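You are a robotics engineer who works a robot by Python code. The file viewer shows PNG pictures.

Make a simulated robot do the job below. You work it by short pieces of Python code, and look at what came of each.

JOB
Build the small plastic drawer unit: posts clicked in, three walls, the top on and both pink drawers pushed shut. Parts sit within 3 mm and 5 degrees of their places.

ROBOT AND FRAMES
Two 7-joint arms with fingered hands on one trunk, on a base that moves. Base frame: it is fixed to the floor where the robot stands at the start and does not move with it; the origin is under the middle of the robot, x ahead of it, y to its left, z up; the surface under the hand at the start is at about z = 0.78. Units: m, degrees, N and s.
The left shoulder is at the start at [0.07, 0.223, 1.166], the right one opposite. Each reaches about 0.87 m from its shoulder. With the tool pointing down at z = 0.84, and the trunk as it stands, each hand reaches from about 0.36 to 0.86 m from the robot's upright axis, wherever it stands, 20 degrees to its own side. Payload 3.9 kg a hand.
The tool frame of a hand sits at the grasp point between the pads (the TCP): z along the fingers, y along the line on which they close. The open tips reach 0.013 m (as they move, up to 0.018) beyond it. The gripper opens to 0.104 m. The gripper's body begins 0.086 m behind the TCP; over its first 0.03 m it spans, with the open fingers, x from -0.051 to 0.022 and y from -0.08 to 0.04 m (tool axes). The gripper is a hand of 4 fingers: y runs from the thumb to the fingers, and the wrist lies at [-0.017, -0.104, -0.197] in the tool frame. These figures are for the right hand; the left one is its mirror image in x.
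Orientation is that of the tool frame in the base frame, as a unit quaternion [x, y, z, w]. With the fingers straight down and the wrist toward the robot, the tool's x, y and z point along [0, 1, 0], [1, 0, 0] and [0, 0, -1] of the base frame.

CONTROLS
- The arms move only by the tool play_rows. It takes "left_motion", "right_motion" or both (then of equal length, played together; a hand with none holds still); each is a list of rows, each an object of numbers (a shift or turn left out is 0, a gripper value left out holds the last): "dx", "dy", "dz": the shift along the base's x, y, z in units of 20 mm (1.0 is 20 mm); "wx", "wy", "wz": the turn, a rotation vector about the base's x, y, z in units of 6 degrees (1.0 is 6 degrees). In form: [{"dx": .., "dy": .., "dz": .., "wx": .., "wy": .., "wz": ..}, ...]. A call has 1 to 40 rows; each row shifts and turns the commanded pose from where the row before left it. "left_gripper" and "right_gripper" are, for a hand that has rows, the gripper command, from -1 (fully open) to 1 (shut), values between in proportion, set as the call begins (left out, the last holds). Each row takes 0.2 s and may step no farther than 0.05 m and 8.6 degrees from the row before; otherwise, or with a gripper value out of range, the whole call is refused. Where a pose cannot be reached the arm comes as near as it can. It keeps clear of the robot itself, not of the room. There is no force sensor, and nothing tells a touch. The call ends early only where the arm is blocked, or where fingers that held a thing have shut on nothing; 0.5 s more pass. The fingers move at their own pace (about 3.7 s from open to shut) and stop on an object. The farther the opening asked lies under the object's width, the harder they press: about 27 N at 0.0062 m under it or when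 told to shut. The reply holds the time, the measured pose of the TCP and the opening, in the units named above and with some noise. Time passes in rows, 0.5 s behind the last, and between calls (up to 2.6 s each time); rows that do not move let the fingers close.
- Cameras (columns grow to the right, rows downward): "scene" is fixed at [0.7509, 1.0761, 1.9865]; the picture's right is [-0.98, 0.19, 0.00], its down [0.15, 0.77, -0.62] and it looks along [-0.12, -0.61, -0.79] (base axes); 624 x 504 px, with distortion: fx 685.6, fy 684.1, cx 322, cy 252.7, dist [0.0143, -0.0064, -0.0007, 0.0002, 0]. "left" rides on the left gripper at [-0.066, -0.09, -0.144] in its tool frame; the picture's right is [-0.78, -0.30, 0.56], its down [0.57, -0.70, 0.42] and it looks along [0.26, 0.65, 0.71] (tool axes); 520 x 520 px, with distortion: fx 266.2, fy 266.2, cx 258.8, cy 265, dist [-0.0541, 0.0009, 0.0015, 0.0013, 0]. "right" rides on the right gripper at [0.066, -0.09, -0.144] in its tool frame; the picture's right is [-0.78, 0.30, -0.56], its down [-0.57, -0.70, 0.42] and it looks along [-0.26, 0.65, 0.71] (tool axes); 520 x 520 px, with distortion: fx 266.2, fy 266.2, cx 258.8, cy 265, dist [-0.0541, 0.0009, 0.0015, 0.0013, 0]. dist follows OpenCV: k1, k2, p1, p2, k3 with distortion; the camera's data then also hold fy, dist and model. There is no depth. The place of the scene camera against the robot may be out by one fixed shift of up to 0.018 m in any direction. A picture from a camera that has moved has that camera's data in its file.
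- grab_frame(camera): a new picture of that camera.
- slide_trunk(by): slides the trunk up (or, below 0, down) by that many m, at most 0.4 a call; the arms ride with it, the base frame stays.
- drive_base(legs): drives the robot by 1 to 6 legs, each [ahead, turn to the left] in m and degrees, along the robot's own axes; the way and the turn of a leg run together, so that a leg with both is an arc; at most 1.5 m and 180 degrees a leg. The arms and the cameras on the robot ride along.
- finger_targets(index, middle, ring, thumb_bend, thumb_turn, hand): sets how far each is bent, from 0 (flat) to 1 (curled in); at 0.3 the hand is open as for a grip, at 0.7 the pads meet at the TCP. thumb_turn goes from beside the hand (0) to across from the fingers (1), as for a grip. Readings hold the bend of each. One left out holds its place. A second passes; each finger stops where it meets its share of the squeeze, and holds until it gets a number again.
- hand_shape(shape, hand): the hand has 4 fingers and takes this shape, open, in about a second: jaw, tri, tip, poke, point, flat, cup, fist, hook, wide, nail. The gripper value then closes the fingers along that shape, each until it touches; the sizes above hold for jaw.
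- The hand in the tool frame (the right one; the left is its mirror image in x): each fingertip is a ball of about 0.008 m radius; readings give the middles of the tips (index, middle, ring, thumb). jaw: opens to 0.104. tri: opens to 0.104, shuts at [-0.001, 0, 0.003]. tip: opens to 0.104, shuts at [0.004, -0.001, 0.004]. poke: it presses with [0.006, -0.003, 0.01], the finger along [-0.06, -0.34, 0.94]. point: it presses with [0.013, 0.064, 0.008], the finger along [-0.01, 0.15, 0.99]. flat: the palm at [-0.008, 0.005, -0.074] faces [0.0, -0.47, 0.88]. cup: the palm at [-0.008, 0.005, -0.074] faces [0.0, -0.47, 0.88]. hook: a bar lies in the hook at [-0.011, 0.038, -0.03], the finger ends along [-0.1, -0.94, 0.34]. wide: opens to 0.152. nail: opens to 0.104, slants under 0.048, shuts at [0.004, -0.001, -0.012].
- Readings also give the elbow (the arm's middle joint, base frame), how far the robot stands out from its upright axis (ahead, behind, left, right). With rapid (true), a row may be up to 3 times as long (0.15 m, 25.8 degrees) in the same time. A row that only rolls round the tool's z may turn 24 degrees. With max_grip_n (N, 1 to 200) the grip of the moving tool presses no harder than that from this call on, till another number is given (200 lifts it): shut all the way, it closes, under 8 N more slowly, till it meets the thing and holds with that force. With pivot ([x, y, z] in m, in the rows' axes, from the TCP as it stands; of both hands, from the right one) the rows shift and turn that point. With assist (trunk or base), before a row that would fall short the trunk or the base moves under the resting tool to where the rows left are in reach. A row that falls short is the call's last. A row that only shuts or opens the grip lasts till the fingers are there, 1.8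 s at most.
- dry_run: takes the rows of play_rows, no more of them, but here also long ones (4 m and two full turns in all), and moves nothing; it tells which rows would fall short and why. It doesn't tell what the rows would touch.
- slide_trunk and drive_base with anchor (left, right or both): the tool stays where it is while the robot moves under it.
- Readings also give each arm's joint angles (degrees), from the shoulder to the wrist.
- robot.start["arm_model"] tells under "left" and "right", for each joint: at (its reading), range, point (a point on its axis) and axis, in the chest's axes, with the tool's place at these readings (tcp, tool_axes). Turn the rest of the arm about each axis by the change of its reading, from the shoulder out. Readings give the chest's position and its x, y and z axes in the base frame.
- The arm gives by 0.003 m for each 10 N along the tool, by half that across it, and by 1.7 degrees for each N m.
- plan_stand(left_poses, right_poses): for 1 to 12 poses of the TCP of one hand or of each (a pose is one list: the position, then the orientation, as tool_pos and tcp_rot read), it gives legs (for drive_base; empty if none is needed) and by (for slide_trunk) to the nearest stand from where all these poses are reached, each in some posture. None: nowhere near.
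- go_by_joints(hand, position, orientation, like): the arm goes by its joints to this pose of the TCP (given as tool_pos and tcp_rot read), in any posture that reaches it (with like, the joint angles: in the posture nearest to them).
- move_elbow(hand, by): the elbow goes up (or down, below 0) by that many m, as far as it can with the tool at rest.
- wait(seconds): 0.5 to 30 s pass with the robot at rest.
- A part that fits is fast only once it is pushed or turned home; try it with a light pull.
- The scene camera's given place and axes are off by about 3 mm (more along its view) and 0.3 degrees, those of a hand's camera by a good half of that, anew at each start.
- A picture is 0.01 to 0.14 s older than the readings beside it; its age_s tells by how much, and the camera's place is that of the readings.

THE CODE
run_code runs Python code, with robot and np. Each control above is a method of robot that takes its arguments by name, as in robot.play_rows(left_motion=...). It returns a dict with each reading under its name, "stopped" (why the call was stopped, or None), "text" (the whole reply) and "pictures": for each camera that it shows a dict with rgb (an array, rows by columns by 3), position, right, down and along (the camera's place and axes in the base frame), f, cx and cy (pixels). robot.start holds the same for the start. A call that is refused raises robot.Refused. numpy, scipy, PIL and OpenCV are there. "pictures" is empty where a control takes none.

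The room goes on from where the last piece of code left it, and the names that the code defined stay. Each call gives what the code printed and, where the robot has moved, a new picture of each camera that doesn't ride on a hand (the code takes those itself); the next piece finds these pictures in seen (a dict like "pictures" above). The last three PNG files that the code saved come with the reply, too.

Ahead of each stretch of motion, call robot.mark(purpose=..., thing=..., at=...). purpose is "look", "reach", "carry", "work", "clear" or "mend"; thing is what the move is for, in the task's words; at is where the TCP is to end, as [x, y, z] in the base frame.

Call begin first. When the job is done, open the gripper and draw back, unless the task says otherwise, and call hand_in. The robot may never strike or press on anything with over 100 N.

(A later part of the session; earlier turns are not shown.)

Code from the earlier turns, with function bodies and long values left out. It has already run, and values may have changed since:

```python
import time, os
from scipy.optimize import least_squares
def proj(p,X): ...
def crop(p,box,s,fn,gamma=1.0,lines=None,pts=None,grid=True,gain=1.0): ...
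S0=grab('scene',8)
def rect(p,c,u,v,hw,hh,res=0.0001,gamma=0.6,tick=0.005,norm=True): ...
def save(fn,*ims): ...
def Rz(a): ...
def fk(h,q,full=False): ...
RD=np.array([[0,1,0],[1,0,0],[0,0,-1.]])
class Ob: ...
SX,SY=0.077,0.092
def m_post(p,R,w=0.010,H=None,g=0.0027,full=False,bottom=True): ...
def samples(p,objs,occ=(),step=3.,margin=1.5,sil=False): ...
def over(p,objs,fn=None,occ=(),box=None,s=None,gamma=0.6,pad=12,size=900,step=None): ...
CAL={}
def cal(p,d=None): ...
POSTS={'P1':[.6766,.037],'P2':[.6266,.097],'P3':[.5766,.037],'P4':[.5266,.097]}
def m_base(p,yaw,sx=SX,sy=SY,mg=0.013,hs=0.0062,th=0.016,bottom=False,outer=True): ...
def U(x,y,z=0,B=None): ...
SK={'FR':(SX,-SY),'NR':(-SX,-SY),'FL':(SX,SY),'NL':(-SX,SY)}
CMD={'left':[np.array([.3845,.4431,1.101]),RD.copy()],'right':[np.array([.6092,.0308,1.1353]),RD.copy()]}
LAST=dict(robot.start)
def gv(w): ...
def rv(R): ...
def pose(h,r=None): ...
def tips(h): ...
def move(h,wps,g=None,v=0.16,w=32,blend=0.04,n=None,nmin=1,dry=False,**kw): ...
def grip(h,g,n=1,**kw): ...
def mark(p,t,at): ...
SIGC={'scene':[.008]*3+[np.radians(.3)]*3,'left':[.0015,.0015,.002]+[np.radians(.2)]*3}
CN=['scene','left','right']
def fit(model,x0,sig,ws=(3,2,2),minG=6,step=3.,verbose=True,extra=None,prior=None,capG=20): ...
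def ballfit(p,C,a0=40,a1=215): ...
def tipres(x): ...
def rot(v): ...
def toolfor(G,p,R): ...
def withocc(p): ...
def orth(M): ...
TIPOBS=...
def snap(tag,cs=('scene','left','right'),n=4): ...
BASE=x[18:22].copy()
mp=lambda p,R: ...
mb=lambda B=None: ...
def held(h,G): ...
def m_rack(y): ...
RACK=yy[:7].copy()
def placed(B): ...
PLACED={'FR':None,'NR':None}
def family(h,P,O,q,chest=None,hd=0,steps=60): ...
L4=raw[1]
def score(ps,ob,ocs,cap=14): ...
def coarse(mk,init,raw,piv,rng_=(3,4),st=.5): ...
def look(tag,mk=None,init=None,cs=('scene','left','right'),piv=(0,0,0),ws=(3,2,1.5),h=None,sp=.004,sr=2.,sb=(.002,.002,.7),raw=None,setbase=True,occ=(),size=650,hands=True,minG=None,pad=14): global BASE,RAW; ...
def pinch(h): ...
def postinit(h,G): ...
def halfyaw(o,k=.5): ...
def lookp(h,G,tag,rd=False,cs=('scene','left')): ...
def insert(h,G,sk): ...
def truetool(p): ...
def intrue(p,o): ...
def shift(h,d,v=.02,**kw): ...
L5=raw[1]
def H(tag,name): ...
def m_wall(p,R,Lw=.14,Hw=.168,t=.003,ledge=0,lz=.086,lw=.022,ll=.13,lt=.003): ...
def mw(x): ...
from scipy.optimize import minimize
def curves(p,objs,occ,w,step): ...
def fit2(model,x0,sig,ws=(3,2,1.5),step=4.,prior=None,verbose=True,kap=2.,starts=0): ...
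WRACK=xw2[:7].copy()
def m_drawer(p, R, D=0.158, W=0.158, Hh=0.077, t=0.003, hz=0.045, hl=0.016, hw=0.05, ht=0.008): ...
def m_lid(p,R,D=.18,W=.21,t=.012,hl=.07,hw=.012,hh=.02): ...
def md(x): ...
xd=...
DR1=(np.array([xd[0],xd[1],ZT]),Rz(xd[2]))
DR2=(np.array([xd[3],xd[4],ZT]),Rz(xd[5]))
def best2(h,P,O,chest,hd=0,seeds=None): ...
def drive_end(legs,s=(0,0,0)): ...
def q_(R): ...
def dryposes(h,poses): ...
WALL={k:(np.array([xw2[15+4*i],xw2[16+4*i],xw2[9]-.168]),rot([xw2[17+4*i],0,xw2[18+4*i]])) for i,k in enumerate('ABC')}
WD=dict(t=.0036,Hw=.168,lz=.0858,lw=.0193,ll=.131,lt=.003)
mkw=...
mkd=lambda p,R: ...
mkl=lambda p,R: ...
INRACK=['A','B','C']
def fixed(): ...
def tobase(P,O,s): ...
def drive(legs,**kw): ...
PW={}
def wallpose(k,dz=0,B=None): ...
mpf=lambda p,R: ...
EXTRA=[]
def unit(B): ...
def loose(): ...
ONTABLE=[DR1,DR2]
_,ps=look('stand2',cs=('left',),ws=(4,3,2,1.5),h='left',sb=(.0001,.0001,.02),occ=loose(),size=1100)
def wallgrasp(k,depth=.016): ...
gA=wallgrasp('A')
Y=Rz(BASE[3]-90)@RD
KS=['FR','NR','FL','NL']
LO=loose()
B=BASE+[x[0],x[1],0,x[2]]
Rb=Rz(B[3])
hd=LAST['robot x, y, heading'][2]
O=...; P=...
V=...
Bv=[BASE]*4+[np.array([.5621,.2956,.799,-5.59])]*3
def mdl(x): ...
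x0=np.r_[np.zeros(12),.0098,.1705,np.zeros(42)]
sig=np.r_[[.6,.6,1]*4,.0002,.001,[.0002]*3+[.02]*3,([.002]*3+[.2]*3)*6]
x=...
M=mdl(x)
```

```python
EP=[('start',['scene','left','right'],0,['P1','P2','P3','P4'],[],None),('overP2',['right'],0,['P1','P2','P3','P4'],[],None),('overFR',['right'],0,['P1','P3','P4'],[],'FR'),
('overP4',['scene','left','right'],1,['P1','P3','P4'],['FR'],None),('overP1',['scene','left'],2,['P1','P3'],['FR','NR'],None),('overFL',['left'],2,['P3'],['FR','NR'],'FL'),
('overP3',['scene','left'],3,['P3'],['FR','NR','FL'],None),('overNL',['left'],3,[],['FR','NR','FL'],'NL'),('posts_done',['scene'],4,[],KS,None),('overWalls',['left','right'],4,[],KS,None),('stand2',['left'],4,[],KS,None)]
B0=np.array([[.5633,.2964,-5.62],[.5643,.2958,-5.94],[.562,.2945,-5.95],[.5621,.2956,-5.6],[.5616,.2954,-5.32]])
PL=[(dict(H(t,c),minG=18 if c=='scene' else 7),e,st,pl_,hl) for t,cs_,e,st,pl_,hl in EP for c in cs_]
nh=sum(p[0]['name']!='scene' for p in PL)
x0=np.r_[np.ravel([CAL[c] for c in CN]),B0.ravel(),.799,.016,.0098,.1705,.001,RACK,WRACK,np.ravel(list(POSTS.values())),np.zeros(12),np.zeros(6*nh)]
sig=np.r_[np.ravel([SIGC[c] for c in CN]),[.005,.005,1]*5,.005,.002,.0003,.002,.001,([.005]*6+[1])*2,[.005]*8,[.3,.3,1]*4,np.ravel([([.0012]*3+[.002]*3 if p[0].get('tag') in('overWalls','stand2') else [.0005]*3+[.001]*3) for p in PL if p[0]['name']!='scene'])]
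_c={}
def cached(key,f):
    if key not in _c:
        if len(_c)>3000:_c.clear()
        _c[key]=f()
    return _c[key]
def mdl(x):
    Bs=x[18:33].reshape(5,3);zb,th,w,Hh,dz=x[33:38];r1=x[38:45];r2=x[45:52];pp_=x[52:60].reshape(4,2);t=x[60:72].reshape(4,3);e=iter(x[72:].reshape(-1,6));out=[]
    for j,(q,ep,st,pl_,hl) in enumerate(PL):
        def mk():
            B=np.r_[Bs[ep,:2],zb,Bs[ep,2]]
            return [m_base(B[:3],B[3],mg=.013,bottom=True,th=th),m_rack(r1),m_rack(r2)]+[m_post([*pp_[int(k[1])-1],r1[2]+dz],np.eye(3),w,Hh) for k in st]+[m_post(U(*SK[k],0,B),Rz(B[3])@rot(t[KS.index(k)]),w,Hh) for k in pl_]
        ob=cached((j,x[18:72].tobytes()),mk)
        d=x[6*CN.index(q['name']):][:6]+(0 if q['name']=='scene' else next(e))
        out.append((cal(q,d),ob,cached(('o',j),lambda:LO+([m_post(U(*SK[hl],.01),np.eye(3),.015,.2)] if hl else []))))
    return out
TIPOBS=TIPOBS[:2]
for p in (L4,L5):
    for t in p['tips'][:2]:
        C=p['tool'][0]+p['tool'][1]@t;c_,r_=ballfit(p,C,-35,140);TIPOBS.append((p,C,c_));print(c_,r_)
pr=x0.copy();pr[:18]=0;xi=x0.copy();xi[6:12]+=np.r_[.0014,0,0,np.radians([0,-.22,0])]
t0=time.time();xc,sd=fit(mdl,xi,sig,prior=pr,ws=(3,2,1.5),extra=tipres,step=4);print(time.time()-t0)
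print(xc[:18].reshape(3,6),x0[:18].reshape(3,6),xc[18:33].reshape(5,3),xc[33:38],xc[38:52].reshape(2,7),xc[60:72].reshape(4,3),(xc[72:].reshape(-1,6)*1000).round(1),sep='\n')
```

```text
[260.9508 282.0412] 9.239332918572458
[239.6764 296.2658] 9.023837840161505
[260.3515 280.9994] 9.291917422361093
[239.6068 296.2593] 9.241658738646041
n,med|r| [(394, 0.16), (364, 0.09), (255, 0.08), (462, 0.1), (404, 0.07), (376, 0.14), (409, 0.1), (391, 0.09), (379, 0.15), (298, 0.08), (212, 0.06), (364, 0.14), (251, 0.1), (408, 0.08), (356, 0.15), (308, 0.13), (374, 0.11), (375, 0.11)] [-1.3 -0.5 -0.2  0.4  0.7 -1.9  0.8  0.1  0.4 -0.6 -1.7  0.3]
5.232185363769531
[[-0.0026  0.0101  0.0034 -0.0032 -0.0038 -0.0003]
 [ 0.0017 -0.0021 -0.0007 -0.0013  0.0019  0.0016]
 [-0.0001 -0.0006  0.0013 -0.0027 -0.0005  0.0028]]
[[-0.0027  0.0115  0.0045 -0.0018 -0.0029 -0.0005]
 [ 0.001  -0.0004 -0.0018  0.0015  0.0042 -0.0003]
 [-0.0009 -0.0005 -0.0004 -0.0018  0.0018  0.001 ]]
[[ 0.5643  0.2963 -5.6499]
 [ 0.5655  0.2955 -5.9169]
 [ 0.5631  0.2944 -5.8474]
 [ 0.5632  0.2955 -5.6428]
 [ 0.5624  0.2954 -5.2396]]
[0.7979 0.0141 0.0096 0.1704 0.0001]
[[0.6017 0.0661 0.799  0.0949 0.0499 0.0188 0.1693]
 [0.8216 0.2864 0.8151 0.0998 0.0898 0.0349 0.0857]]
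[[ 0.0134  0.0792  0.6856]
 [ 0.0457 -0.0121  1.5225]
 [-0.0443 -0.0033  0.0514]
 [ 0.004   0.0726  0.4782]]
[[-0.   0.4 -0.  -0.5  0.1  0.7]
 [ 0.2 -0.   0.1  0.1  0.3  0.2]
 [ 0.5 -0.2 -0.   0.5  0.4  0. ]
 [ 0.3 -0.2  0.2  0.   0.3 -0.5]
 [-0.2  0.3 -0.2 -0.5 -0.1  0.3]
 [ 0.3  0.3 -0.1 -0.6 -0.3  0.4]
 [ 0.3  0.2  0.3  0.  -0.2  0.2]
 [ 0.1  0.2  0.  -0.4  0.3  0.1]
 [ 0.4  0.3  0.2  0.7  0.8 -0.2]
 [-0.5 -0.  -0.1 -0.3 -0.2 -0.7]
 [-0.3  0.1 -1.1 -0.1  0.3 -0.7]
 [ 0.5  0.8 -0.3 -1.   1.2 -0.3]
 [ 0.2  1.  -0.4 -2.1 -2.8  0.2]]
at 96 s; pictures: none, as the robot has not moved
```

```python
for i,c_ in enumerate(CN): CAL[c_]=xc[6*i:6*i+6].copy()
BASE=np.array([xc[30],xc[31],xc[33],xc[32]]);RACK=xc[38:45].copy();WRACK=xc[45:52].copy();PT_=dict(zip(KS,xc[60:72].reshape(4,3)*[.5,.5,1]));ZT=.7805
mp=lambda p,R:m_post(p,R,.0097,.1704)
mb=lambda B=None:m_base((BASE if B is None else B)[:3],(BASE if B is None else B)[3],mg=.013,hs=.0063,bottom=True,th=.0143)
def placed(B): return [mp(U(*SK[k],0,B),Rz(B[3])@rot(PT_[k])) for k in PLACED]
M=mdl(xc);VW=[dict(m[0],minG=0) for m in M];vt=[(p[0].get('tag','start'),p[0]['name']) for p in PL];print(list(enumerate(vt)))
def mw2(x):
    ob=[m_wall([w[0],w[1],x[2]-.168],rot([w[2],0,w[3]]),Lw,.168,x[3],lg,x[4],x[5],x[6],.003) for w,(Lw,lg) in zip(x[7:].reshape(3,4),[(x[0],-1),(x[1],0),(x[0],1)])]
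    return [(VW[j],ob,fixed()+placed(BASE)) for j in (0,2,3,4,7,10,13,15,16,17)]
x0=np.r_[.1404,.1704,.9548,.0036,.0858,.0193,.131,np.ravel([[WALL[k][0][0]+.001,WALL[k][0][1],rv(WALL[k][1])[0],0] for k in 'ABC'])]
x,sd=fit2(mw2,x0,np.r_[[.002]*3,.0005,[.002]*3,[.002,.002,.5,.3]*3],ws=(3,2,1.5));print(x)
WALL={k:(np.array([w[0],w[1],x[2]-.168]),rot([w[2],0,w[3]])) for k,w in zip('ABC',x[7:].reshape(3,4))}
def md2(x):
    ob=[mkd([x[0],x[1],x[9]],Rz(x[2])),mkd([x[3],x[4],x[9]],Rz(x[5])),mkl([x[6],x[7],x[10]],Rz(x[8]))]
    return [(VW[j],ob,oc_) for j in (0,1,2,3,4,7,10,13,15,16)]
oc_=fixed()+placed(BASE)+[mkw[k](*WALL[k]) for k in 'ABC']
x2,sd=fit2(md2,np.r_[xd[:6],xd[14:17],.781,.781]+[.001,0,0]*3+[0,0] if 0 else np.r_[xd[:6],xd[14:17],.781,.781]+np.r_[[.001,0,0]*3,0,0],np.r_[[.002,.002,.5]*3,.002,.002],ws=(2,1.5));print(x2)
DR1=(np.array([x2[0],x2[1],x2[9]]),Rz(x2[2]));DR2=(np.array([x2[3],x2[4],x2[9]]),Rz(x2[5]));LID=(np.array([x2[6],x2[7],x2[10]]),Rz(x2[8]));ONTABLE=[DR1,DR2]
Rb=Rz(BASE[3])
save('a.png',*[rect(VW[j],U(*SK[k],.1704),-Rb[:,1],-Rb[:,0],.014,.014,tick=.002,res=.00008) for j,k in [(17,'FL'),(17,'FR'),(16,'NR'),(16,'FR')]])
gA=wallgrasp('A');gC=wallgrasp('C')
for P,O in [tuple(CMD['left']),gC,(gC[0]+[-.03,0,.2],gA[1]),(U(0,SY,.34),Y),(U(0,SY,.155),Y),(U(0,-SY,.34),Y),(U(0,-SY,.155),Y)]:
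    print(P)
    for f in family('left',P,O,[-20,90,30,115,120,-90,-60],hd=hd)[::2]: print('   ',*f)
```

```text
[(0, ('start', 'scene')), (1, ('start', 'left')), (2, ('start', 'right')), (3, ('overP2', 'right')), (4, ('overFR', 'right')), (5, ('overP4', 'scene')), (6, ('overP4', 'left')), (7, ('overP4', 'right')), (8, ('overP1', 'scene')), (9, ('overP1', 'left')), (10, ('overFL', 'left')), (11, ('overP3', 'scene')), (12, ('overP3', 'left')), (13, ('overNL', 'left')), (14, ('posts_done', 'scene')), (15, ('overWalls', 'left')), (16, ('overWalls', 'right')), (17, ('stand2', 'left'))]
n,med [(234, 0.12), (278, 0.25), (350, 0.19), (329, 0.25), (260, 0.12), (313, 0.25), (250, 0.12), (163, 0.12), (96, 0.25), (271, 1.38)] cost 1335
[ 0.1407  0.171   0.9545  0.0037  0.0854  0.0206  0.1313  0.8218  0.2217  0.788   0.1319  0.8218  0.2866  0.0232  0.1774  0.8218  0.3524 -0.4517
  0.1054]
n,med [(590, 0.12), (552, 0.25), (304, 0.38), (251, 0.38), (292, 0.38), (258, 0.25), (329, 0.25), (432, 0.25), (280, 0.38), (301, 0.25)] cost 1502
[  0.8144   0.0752 174.5141   0.8492   0.5191  -4.5315   0.4557   0.5413   0.0591   0.7805   0.7812]
[0.7025 0.2766 1.0614]
    [  16.   55.   33.  104.   90. -114.  -37.] [0.48 0.48 1.03] 1
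    [   6.   68.   30.  103.  102. -101.  -38.] [0.47 0.53 1.08] 14
    [ -5.  81.  30. 102. 113. -90. -42.] [0.46 0.56 1.14] 25
    [-18.  93.  34. 100. 124. -80. -47.] [0.45 0.58 1.19] 35
    [-35.  99.  44.  98. 131. -75. -52.] [0.44 0.57 1.23] 31
    [-53. 103.  59.  96. 135. -72. -54.] [0.44 0.57 1.25] 13
[0.8218 0.3536 0.9385]
    [  90.   95. -117.   61.  160.  -66.  -87.] [0.51 0.48 1.25] 4
    [ 77.  97. -99.  63. 153. -67. -83.] [0.51 0.5  1.24] 11
    [ 63.  98. -80.  64. 148. -68. -80.] [0.5  0.5  1.23] 16
    [ 48.  98. -62.  65. 143. -69. -78.] [0.5  0.51 1.22] 21
    [ 34.  96. -44.  66. 138. -71. -75.] [0.5  0.52 1.2 ] 26
    [ 23.  92. -25.  66. 130. -74. -72.] [0.5  0.53 1.18] 34
    [ 15.  85.  -8.  67. 118. -78. -68.] [0.49 0.53 1.15] 37
    [ 13.  76.   6.  68. 104. -86. -64.] [0.49 0.52 1.11] 29
    [ 16.  65.  18.  69.  89. -95. -63.] [0.49 0.5  1.07] 20
    [  22.   55.   28.   69.   74. -104.  -65.] [0.5  0.46 1.04] 11
    [  29.   47.   38.   67.   57. -112.  -69.] [0.51 0.42 1.02] 3
[0.7918 0.3536 1.1385]
    [-28. 127.  16.  58. 161. -84. -72.] [0.46 0.49 1.32] 3
    [-35. 120.  33.  60. 150. -85. -67.] [0.46 0.51 1.3 ] 14
    [-48. 117.  51.  60. 144. -86. -64.] [0.47 0.52 1.29] 18
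    [-63. 116.  69.  60. 140. -87. -63.] [0.47 0.52 1.28] 3
[0.5708 0.387  1.1379]
    [ -22.   64.   73.  122.  122. -113.  -28.] [0.39 0.61 1.08] 2
    [ -40.   69.   80.  121.  128. -103.  -34.] [0.35 0.63 1.13] 12
    [-59.  71.  89. 120. 133. -94. -41.] [0.33 0.65 1.18] 7
[0.5708 0.387  0.9529]
    [ -21.   34.   55.  132.   93. -113.  -47.] [0.31 0.55 0.95] 2
    [-34.  44.  54. 131. 101. -99. -48.] [0.3  0.61 1.01] 13
    [-48.  54.  56. 130. 109. -85. -52.] [0.29 0.64 1.08] 14
    [-63.  63.  61. 129. 118. -73. -57.] [0.29 0.66 1.15] 3
[0.554  0.2038 1.1379]
    [  16.   59.   35.  132.  105. -110.   -3.] [0.49 0.49 1.05] 5
    [  5.  72.  39. 131. 112. -97.  -7.] [0.47 0.54 1.1 ] 13
    [-10.  83.  47. 130. 118. -87. -12.] [0.45 0.58 1.15] 14
    [-27.  89.  59. 128. 123. -79. -16.] [0.43 0.59 1.19] 16
    [-44.  93.  73. 127. 127. -74. -19.] [0.42 0.6  1.22] 17
    [-62.  94.  88. 127. 130. -71. -22.] [0.41 0.6  1.25] 4
[0.554  0.2038 0.9529]
    [  -3.   30.   25.  139.   72. -108.  -27.] [0.37 0.47 0.92] 5
    [-11.  45.  24. 139.  81. -94. -24.] [0.38 0.54 0.97] 5
    [-19.  60.  25. 139.  89. -79. -22.] [0.39 0.58 1.04] 5
    [-29.  74.  30. 138.  97. -66. -23.] [0.4  0.61 1.11] 6
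    [-42.  85.  39. 137. 104. -55. -25.] [0.41 0.61 1.17] 7
    [-58.  92.  51. 136. 110. -47. -28.] [0.41 0.61 1.22] 8
at 96 s; pictures: a.png
```

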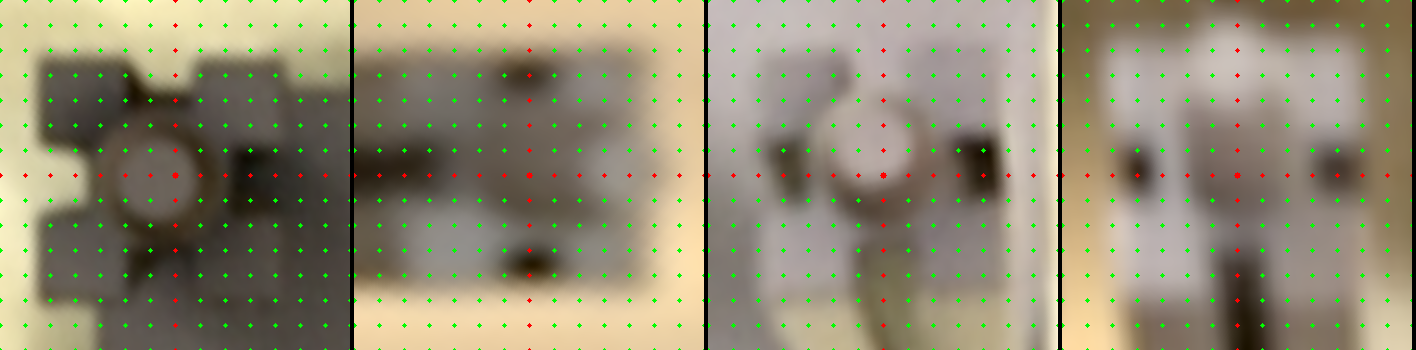

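```python
WD.update(t=.0034,lz=.0854,lw=.0206)
gA=wallgrasp('A');mark('reach','wall',gA[0])
move('left',[(gA[0]+[0,0,.075],gA[1]),gA[0]+[0,0,.036]],blend=.035,g=gv(.024))
print(LAST['left_elbow']);tips('left')
def look2(tag,mk=None,init=None,cs=('scene','left'),piv=(0,0,0),ws=(3,2,1.5),sp=.002,sr=1.,sb=(.0003,.0003,.1),raw=None,occ=(),more=(),size=750,pad=12,sc=(.0008,.12),setbase=True,step=4,gamma=.8,hands=None,usefixed=True,useunit=True):
    global BASE,RAW
    raw=raw or snap(tag,cs);RAW=raw;cp=[cal(q) for q in raw];oc=[(withocc(q) if hands is None else hands(q))+list(occ)+([] if usefixed else fixed())+([] if useunit else unit(BASE)) for q in raw];fx=(fixed() if usefixed else [])+list(more)
    piv=np.array(piv,float)
    def get(x):
        B=BASE+[x[0],x[1],0,x[2]];o=None
        if mk: R=init[1]@rot(x[6:9]);o=(init[0]+init[1]@(piv+x[3:6])-R@piv,R)
        return B,o,[cal(q,np.r_[e[:3],np.radians(e[3:])]) for q,e in zip(cp,x[9:].reshape(-1,6))]
    def m(x):
        B,o,ps=get(x);ob=fx+(unit(B) if useunit else [])+([mk(*o)] if mk else []);return [(p,ob,c) for p,c in zip(ps,oc)]
    sig=np.r_[sb,np.ones(3)*sp,np.ones(3)*sr,np.ravel([[.00005]*3+[.004]*3 if q['name']=='scene' else [sc[0]]*3+[sc[1]]*3 for q in raw])]
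    x,sd=fit2(m,np.zeros(len(sig)),sig,ws=ws,step=step);B,o,ps=get(x)
    print('base',B,'d',(x[:3]*[1000,1000,1]).round(2),'cams',(x[9:].reshape(-1,6)*[1e3,1e3,1e3,1,1,1]).round(2)[[q['name']!='scene' for q in raw]].tolist())
    if setbase: BASE=B
    if mk:
        print('obj',o[0],rv(o[1]).round(2),'moved',(x[3:6]*1000).round(1),x[6:9].round(2),'\n in unit mm',(Rz(-B[3])@(o[0]-B[:3])*1000).round(1),'rot',rv(Rz(-B[3])@o[1]).round(2),'sd',(sd[3:6]*1000).round(2),sd[6:9].round(2))
    ims=[]
    for q,c_ in zip(ps,oc):
        main=[mk(*o)] if mk else unit(B);u=samples(q,main,[],2.,.01)[2]
        if len(u)==0: continue
        box=(int(u[:,0].min()-pad),int(u[:,1].min()-pad),int(u[:,0].max()+pad),int(u[:,1].max()+pad))
        ims.append(over(q,fx+unit(B)+(main if mk else []),size=size,box=box,occ=c_,gamma=gamma))
    save('a.png',*ims);return o,ps
raw=snap('overA',('scene','left'));raw[1]['mask']=L4['mask']
o,ps=look2('overA',mkw['A'],WALL['A'],raw=raw,more=[mkw[k](*WALL[k]) for k in 'BC']+[mkd(*DR1)],piv=(0,0,.15),sp=.0005,sr=.2,ws=(4,3,2,1.5));intrue(ps[1],o)
Y=Rz(BASE[3]-90)@RD
dryposes('left',[gA,(gA[0]+[0,0,.2],gA[1]),(U(0,SY,.35),Y),(U(0,SY,.25),Y),(U(0,SY,.15),Y)])
```

```text
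left t 98.5 pos [0.8225 0.2214 0.9747] err mm [0.7 1.8 0.2] deg [ 0.01 -0.23 -0.25] open 0.0244 q [36.5, 80.1, -23.7, 73.6, 109.7, -75.4, -51.0] stop None
[0.5236, 0.4818, 1.1497]
left tips [[-0.01, 0.0203, 0.0035], [0.0109, 0.0195, 0.004], [0.0306, -0.0065, -0.0541], [-0.0002, -0.0195, 0.0031]] bend [0.61, 0.61, 0.95, 0.61, 1.0]
n,med [(673, 0.12), (787, 0.25)] cost 843
base [ 0.5627  0.2954  0.7979 -5.2766] d [ 0.28  0.01 -0.04] cams [[-0.12, 1.76, 1.13, 0.2, 0.02, 0.08]]
obj [0.8219 0.2218 0.7868] [ 0.8  -0.07  0.2 ] moved [-0.1  0.1  0.3] [ 0.01 -0.07  0.07] 
 in unit mm [264.9 -49.5 -11.1] rot [ 0.8  -0.03  5.47] sd [0.1  0.25 0.41] [0.2  0.11 0.14]
tool err mm [ 1.4  0.8 -1.3] [-0.11 -0.07 -0.31]
every row is in reach
at 98 s; pictures: scene, a.png
```

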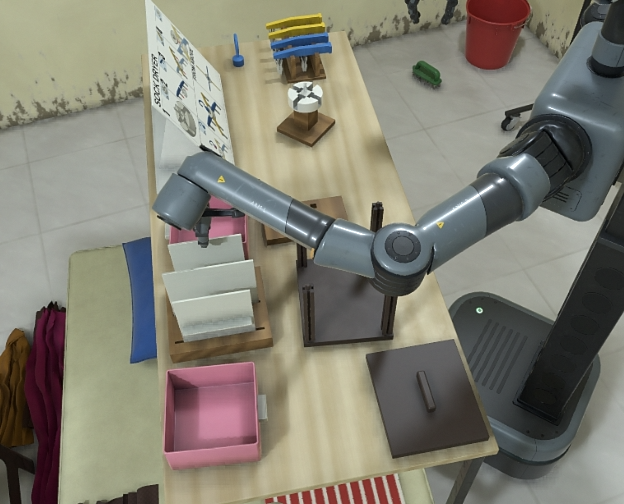

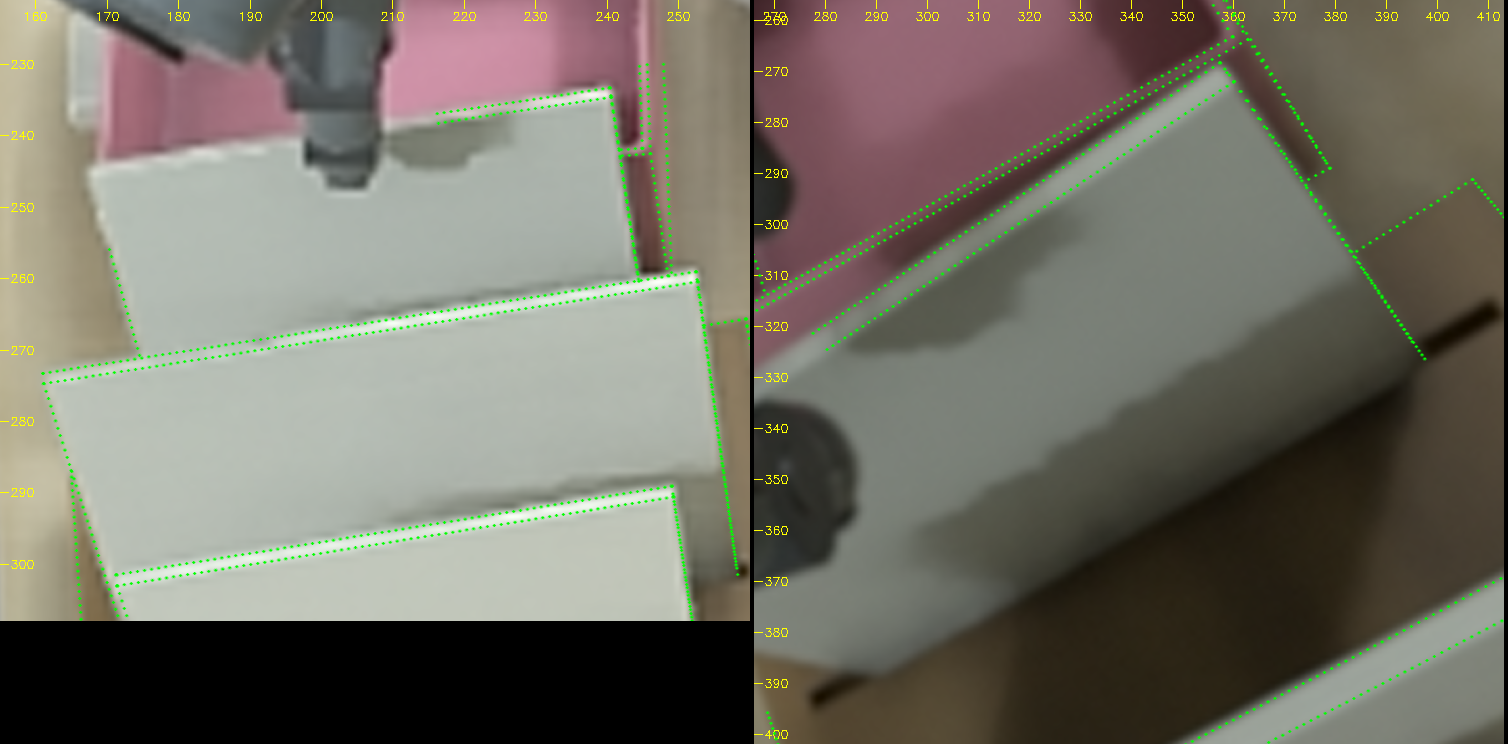

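```python
move('left',[gA[0]+[-.001,-.0014,0]],v=.08)
grip('left',1);tips('left')
raw=snap('gripA',('scene','left'))
o,ps=look2('gripA',mkw['A'],WALL['A'],raw=raw,more=[mkw[k](*WALL[k]) for k in 'BC']+[mkd(*DR1)],piv=(0,0,.02),sp=.0006,sr=.6,ws=(4,3,2,1.5));G=intrue(ps[1],o);print(G[0],rv(G[1]@(Rz(-90)@RD)))
crop(ps[1],(150,200,450,450),4,'b.png',.8)
```

```text
left t 100.4 pos [0.821  0.2183 0.9382] err mm [ 0.2  0.1 -0.3] deg [ 0.01 -0.23 -0.25] open 0.0244 q [33.7, 78.0, -24.1, 73.5, 108.6, -72.2, -52.6] stop None
left t 102.5 pos [0.8211 0.2181 0.9379] err mm [ 0.3 -0.1 -0.6] deg [-0.1  -0.23 -0.25] open 0.0003 q [33.7, 78.0, -24.1, 73.5, 108.6, -72.2, -52.8] stop None
left tips [[-0.0063, 0.0058, 0.0027], [0.0104, 0.0048, 0.0043], [0.0299, -0.0066, -0.06], [0.0, -0.0092, 0.0027]] bend [0.71, 0.71, 0.99, 0.69, 1.0]
n,med [(657, 0.25), (851, 0.25)] cost 920
base [ 0.5629  0.2955  0.7979 -5.2781] d [ 0.15  0.01 -0.  ] cams [[0.13, 2.03, 1.13, 0.19, 0.02, 0.17]]
obj [0.8221 0.2216 0.7867] [0.46 0.04 0.3 ] moved [ 0.3 -0.   0.2] [-0.32  0.05  0.17] 
 in unit mm [264.9 -49.7 -11.2] rot [0.46 0.07 5.58] sd [0.18 0.34 0.51] [0.21 0.09 0.14]
tool err mm [ 1.3  0.2 -1.6] [-0.18 -0.15 -0.37]
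[-0.0005 -0.0015  0.1502] [-0.1462 -0.196  -0.5388]
at 103 s; pictures: scene, a.png, b.png
```

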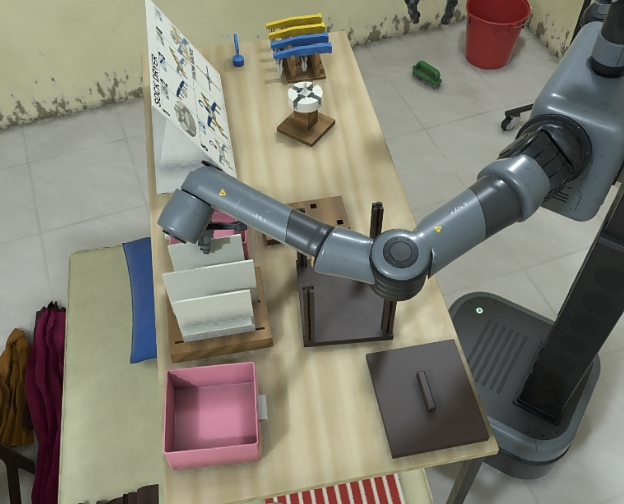

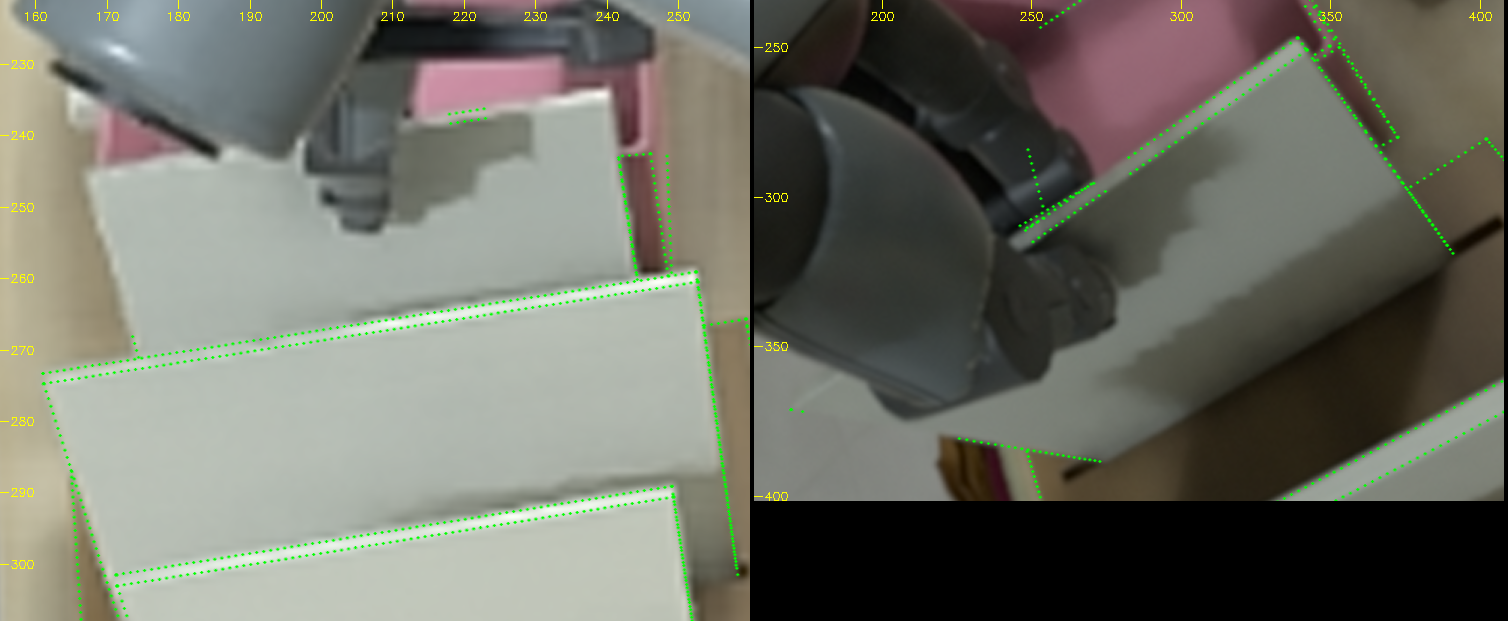

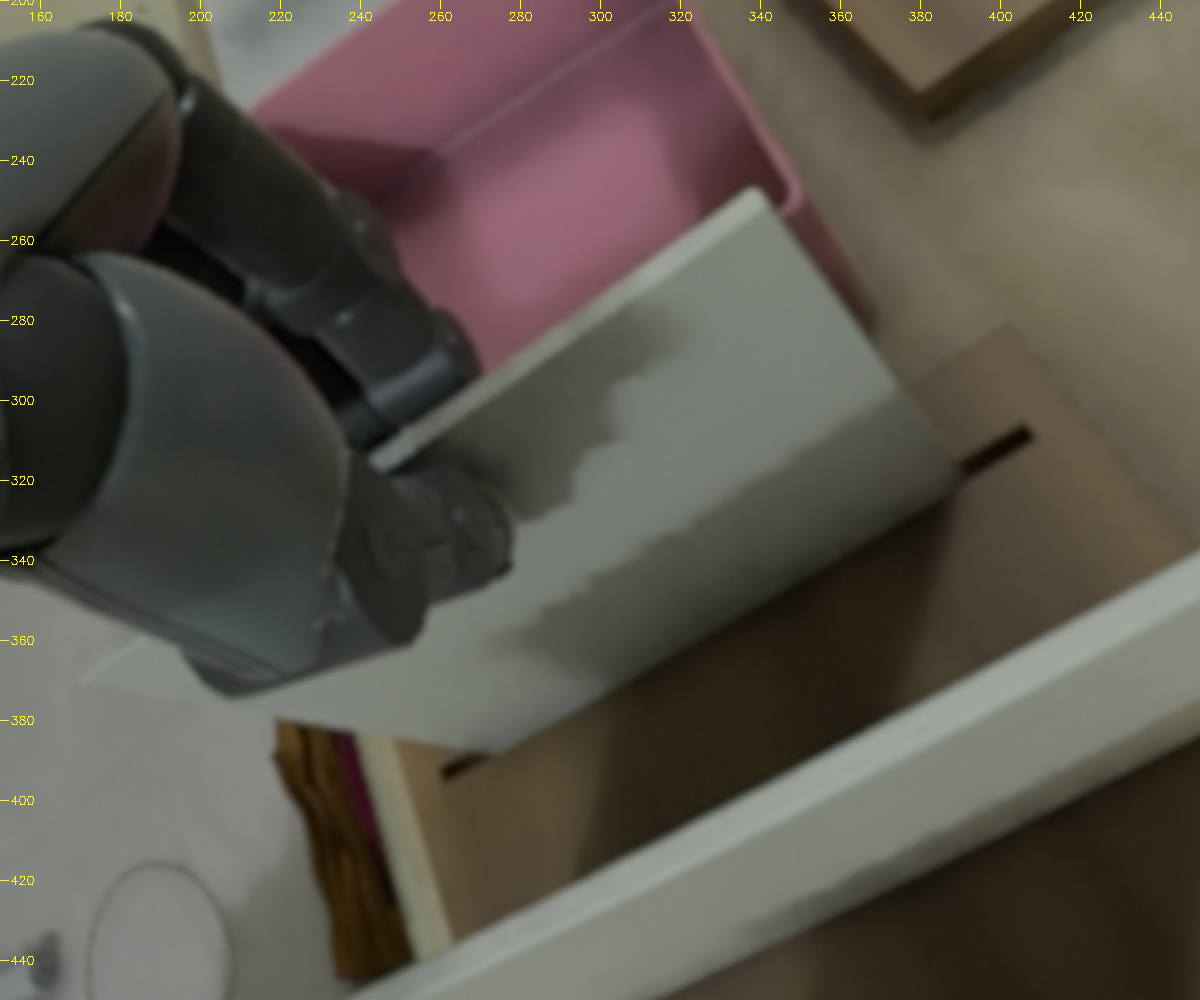

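```python
def wall_at(G,k,dz,off=(0,0,0)):
    p,R=wallpose(k,dz);return toolfor(G,p+Rz(BASE[3])@np.array(off),R)
def carry_wall(h,G,k,dz=.19):
    tp,tR=wall_at(G,k,dz);c=CMD[h][0];mark('carry','wall',tp-[0,0,dz])
    zt=tp[2]+.022
    return move(h,[(c+[0,0,.04],CMD[h][1]),([c[0]-.01,c[1],zt],CMD[h][1]),(tp+[0,0,.022],tR),tp],v=.15,blend=[.02,.04,.03])
carry_wall('left',G,'A');INRACK=['B','C'];tips('left');print(LAST['left_elbow'])
def m_hand(h,tool=None,w=None,jaw=False):
    P,O=tool or pose(h);a=LAST[h+'_opening']/2+.002;jaw=LAST[h+'_shape']=='jaw'
    B=[[[-.042 if jaw else -.022,a-.002,-.02],[.02,a+.028,.014]],[[-.052,a-.002,-.09],[.025,a+.045,-.02]],[[-.014,-a-.028,-.02],[.014,-a+.002,.014]],[[-.018,-a-.05,-.07],[.02,-a+.002,-.02]],[[-.052,-.085,-.13],[.025,.04,-.06]],[[-.055,-.11,-.17],[.02,-.0,-.12]],[[-.06,-.15,-.24],[.025,-.06,-.15]],[[.05,-.11,-.165],[.085,-.075,-.13]]]
    B=np.array(B)
    if h=='left': B[:,:,0]=-B[:,::-1,0]
    return Ob(P,O,B,[])
def m_arm(h):
    ch=np.array(LAST['chest position']);A=orth(np.array(LAST['chest axes']).T);pts=fk(h,LAST[h+'_joint angles'],True)[2]@A.T+ch;out=[]
    for a,b,r in ((pts[1],pts[3],.05),(pts[3],pts[4],.045),(pts[4],pts[5],.04)):
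        d=b-a;l=np.linalg.norm(d);d/=l;u=np.cross(d,S0['position']-a);u/=np.linalg.norm(u);out.append(Ob(a,np.c_[d,u,np.cross(d,u)],[[[-r,-r,-r],[l+r,r,r]]],[]))
    return out
def withocc(p):
    return [m_hand(h) for h in ('left','right') if h!=p['name']]+(m_arm('left')+m_arm('right') if p['name']=='scene' else [])
raw=snap('overLside',('scene','left'))
init=held('left',G);ob=unit(BASE)+[mkw['A'](*init)]
save('a.png',over(cal(raw[0]),ob,size=800),over(cal(raw[1]),ob,size=800))
```

```text
left t 107.5 pos [0.571  0.3865 1.1385] err mm [-0.1  1.3  0.4] deg [ 0.06 -0.6  -0.26] open 0.0003 q [-40.7, 69.0, 80.6, 121.3, 127.6, -102.5, -35.0] stop None
left tips [[-0.0075, 0.0066, 0.0032], [0.0106, 0.0038, 0.0037], [0.0299, -0.0038, -0.0644], [-0.001, -0.0091, 0.0018]] bend [0.71, 0.71, 1.0, 0.69, 1.0]
[0.3548, 0.638, 1.1274]
at 107 s; pictures: scene, a.png
```

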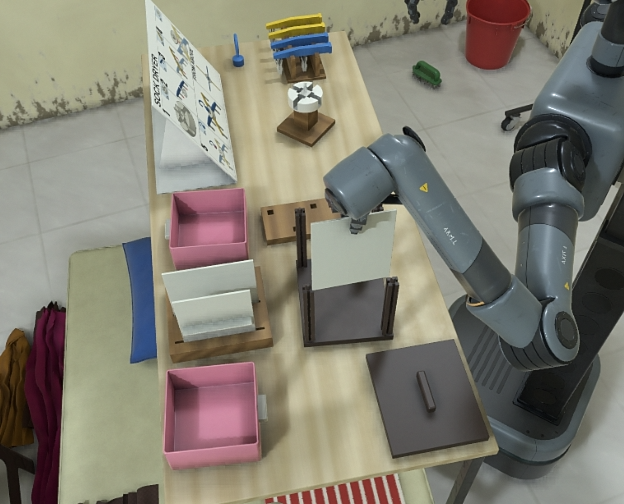

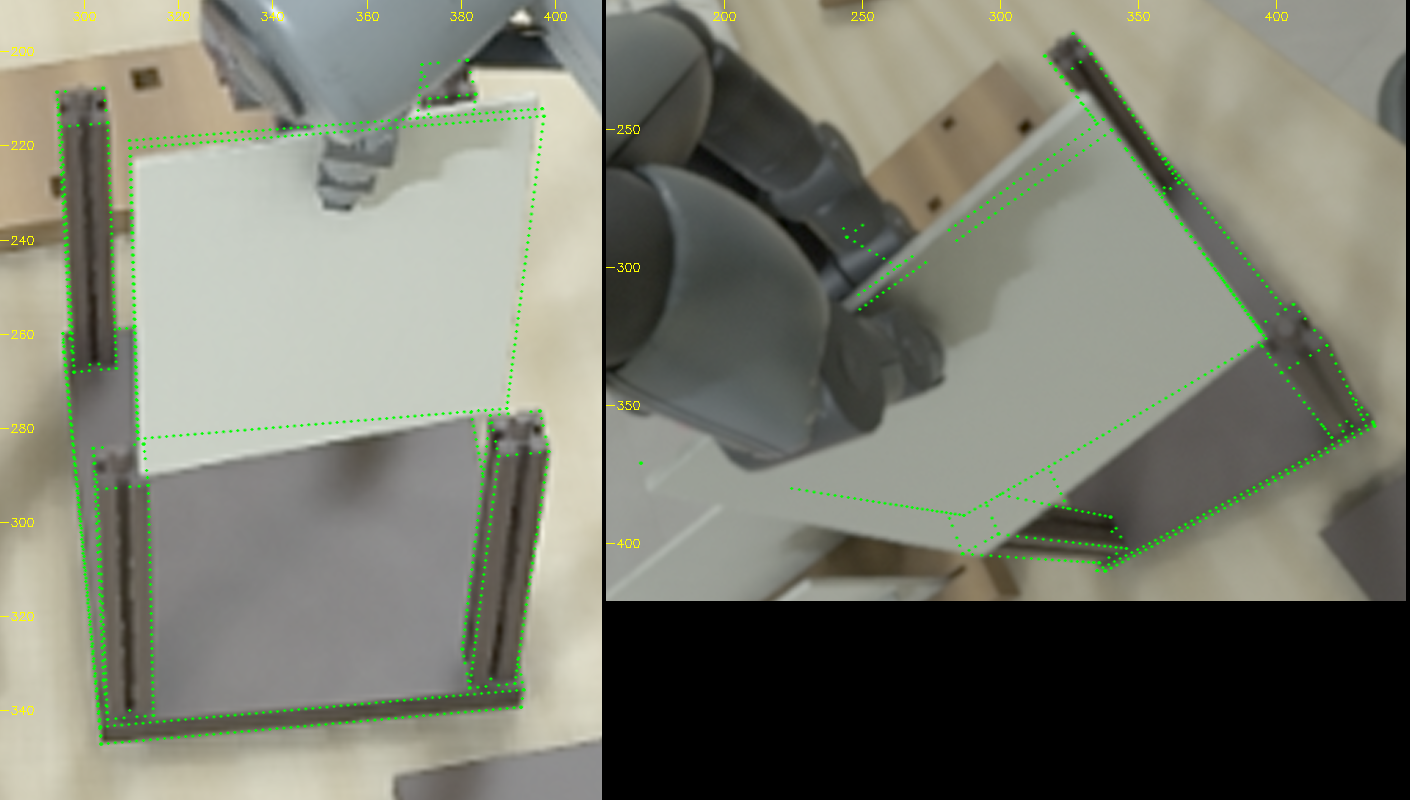

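```python
def pnp(obs_,init):
    def f(x): R=rot(x[3:])@init[1];return np.r_[np.concatenate([proj(p,init[0]+x[:3]*1e-3+R@np.array(X))[0]-uv for p,X,uv in obs_]),x*.01]
    s=least_squares(f,np.zeros(6));print('pnp',s.x.round(1),s.fun[:-6].round(1));return init[0]+s.x[:3]*1e-3,rot(s.x[3:])@init[1]
a,b=[cal(q) for q in raw]
i2=pnp([(a,(.07,0,.168),(310.2,222.8)),(a,(-.07,0,.168),(396.6,209.8)),(a,(.07,.0017,0),(311.9,290.2)),(a,(-.07,.0017,0),(389.4,276.4)),(b,(-.07,0,.168),(331.5,236.2)),(b,(-.07,.0017,0),(394.9,325.4)),(b,(.07,.0017,0),(295.7,405.1)),(b,(.07,0,.168),(172,380))],init)
o,ps=look2('',mkw['A'],i2,raw=raw,occ=loose(),piv=(0,0,.15),sp=.001,sr=.5,ws=(4,3,2,1.5),step=3)
oc=[withocc(q)+unit(BASE) for q in ps]
def mh(x): return [(q,[m_wall(o[0]+x[:3],rot(x[3:6])@o[1],x[6],x[7],x[8],-1)],c_) for q,c_ in zip(ps,oc)]
x,sd=fit2(mh,np.r_[np.zeros(6),.1404,.168,.0034],[.002]*3+[.5]*3+[.001,.003,.0005],ws=(2,1.5),step=2);print(x,sd)
intrue(ps[1],o)
```

```text
pnp [ 0.3  9.1 -0.3  3.2 -0.8  8.1] [ 1.2  0.9 -0.2 -1.3  1.2  0.3 -0.  -0.7 -0.3  0.9  0.8 -0.2 -1.9  0.5  0.4 -0.4]
n,med [(526, 0.12), (483, 0.12)] cost 532
base [ 0.5627  0.2952  0.7979 -5.2512] d [-0.13 -0.23  0.03] cams [[-1.02, 1.22, 1.45, 0.04, 0.09, 0.19]]
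obj [0.5735 0.3954 0.9872] [ 3.24 -0.61  2.  ] moved [ 1.9 -0.8 -0.5] [-0.01  0.03 -0.81] 
 in unit mm [  1.5 100.7 189.2] rot [ 3.26 -0.46  7.25] sd [0.15 0.27 0.27] [0.06 0.06 0.08]
n,med [(123, 0.12), (258, 0.12)] cost 174
[0.     0.     0.     0.     0.     0.     0.1404 0.168  0.0034] [0.0001 0.0001 0.0003 0.0843 0.0434 0.0565 0.0001 0.0004 0.0001]
tool err mm [ 1.3  0.2 -0.7] [ 0.13 -0.36 -0.33]
at 107 s; pictures: a.png
```

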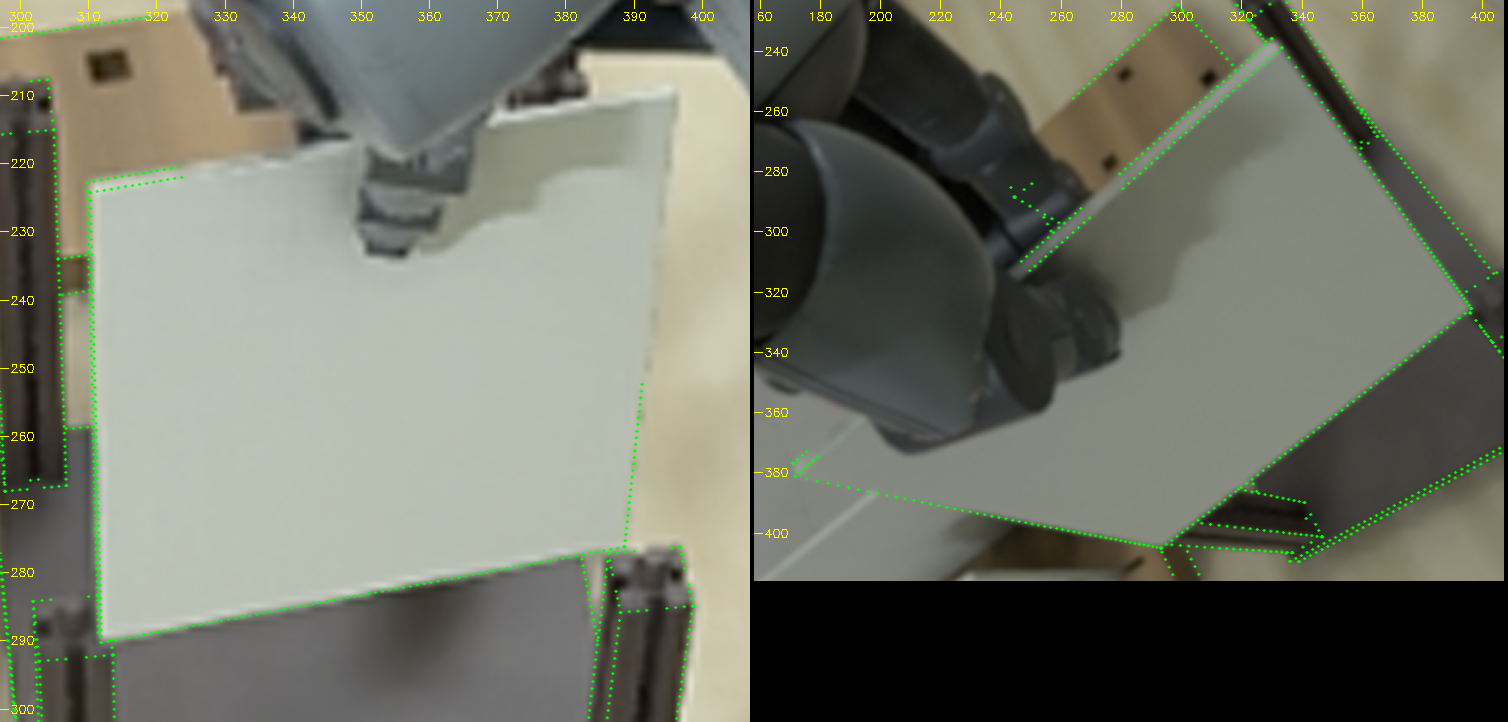

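```python
from scipy.ndimage import gaussian_filter1d as gf
def fit2(model,x0,sig,ws=(3,2,1.5),step=4.,prior=None,verbose=True,kap=2.):
    x0=np.array(x0,float);sig=np.array(sig,float);x=x0.copy();pr=x0 if prior is None else np.array(prior,float);In=np.eye(len(x))
    for w in ws:
        M=[curves(p,o,c,w,step) for p,o,c in model(x)]
        def rr(x):
            r=[]
            for (p,objs,occ),m in zip(model(x),M):
                if m is None: continue
                I,Tt,u,n=m[:4];E=np.concatenate([o.E for o in objs]);r.append(((proj(p,E[I,0]*(1-Tt)+E[I,1]*Tt)-u)*n).sum(1))
            return np.concatenate(r)
        r=rr(x);J=np.stack([(rr(x+In[i]*sig[i]*1e-3)-r)/1e-3 for i in range(len(x))],1)
        C=np.concatenate([m[4] for m in M if m is not None]);ds=[m for m in M if m is not None][0][5];z=(x-pr)/sig;ar=np.arange(len(C))
        Lc=np.linalg.cholesky(np.linalg.inv(J.T@(J*3*np.minimum(C.max(1),2)[:,None])+In));Jw=J@Lc;h=ds[1]-ds[0];e=np.zeros(len(x))
        for sm in ([w/3,.2] if w>2 else [.35,.12]):
            Cs=np.pad(gf(C,sm/h,axis=1,mode='nearest'),((0,0),(4,4)),mode='edge')
            def f(e):
                q=np.clip((Jw@e-ds[0])/h+4,1,len(ds)+5.999);i=q.astype(int);a=q-i;zz=z+Lc@e
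                c0,c1,c2,c3=[Cs[ar,i+k] for k in(-1,0,1,2)];b=1-a
                v=(c0*b**3+c1*(3*a**3-6*a*a+4)+c2*(3*b**3-6*b*b+4)+c3*a**3)/6
                g=(-c0*b*b+c1*(3*a*a-4*a)-c2*(3*b*b-4*b)+c3*a*a)/2/h
                return kap*v.sum()+.5*zz@zz,kap*Jw.T@g+Lc.T@zz
            so=minimize(f,e,jac=True,method='L-BFGS-B');e=so.x
        x=x+Lc@e*sig
    dm=np.abs(ds[C.argmin(1)]-Jw@e);wt=np.minimum(C.max(1),2)*(dm<.6)
    sd=np.sqrt(np.diag(np.linalg.inv(J.T@(J*wt[:,None]*3)+In)))*sig
    if verbose:
        k=np.cumsum([0]+[0 if m is None else len(m[0]) for m in M])
        print('n,med',[(int(b-a),round(float(np.median(dm[a:b][C[a:b].max(1)>.3])),2) if (C[a:b].max(1)>.3).any() else None) for a,b in zip(k[:-1],k[1:]) if b>a],'cost',round(so.fun))
    return x,sd
for tt in (.003,.004):
    x,sd=fit2(mh,np.r_[np.zeros(6),.1404,.168,tt],[.002]*3+[.5]*3+[.001,.003,.0005],ws=(2,1.5,1.5),step=2);print(x,sd)
CAL['left'][:3]+=np.array([-.2,.6,.6])*.001;CAL['left'][3:]+=np.radians([.06,.02,.07])
o,ps=look2('',mkw['A'],o,raw=raw,occ=loose(),piv=(0,0,.15),sp=.001,sr=.5,ws=(2,1.5,1.5),step=3,sc=(.0015,.2))
Rb=Rz(BASE[3])
save('b.png',*[rect(q,U(*SK[k],.1704),-Rb[:,1],-Rb[:,0],.016,.016,tick=.002,res=.00008) for q,k in [(ps[1],'NL'),(ps[1],'NR'),(ps[0],'NL')]])
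```

```text
n,med [(123, 0.12), (257, 0.12)] cost 155
[ 0.      0.0002 -0.0001 -0.0169 -0.0021 -0.0277  0.1405  0.1685  0.0029] [0.0001 0.0001 0.0003 0.0842 0.0434 0.0585 0.0001 0.0004 0.0001]
n,med [(123, 0.13), (258, 0.1)] cost 172
[-0.     -0.0002 -0.0001 -0.0269  0.0007 -0.0048  0.1404  0.1679  0.0038] [0.0001 0.0001 0.0003 0.0817 0.0428 0.0544 0.0001 0.0004 0.0001]
n,med [(526, 0.13), (484, 0.13)] cost 498
base [ 0.5627  0.2951  0.7979 -5.2429] d [-0.05 -0.12  0.01] cams [[-1.01, 0.81, 0.7, 0.0, 0.1, 0.11]]
obj [0.5735 0.3955 0.9873] [ 3.23 -0.59  1.98] moved [0.1 0.2 0.1] [-0.    0.02 -0.03] 
 in unit mm [  1.6 101.  189.4] rot [ 3.26 -0.44  7.22] sd [0.15 0.29 0.28] [0.06 0.06 0.08]
at 107 s; pictures: a.png, b.png
```

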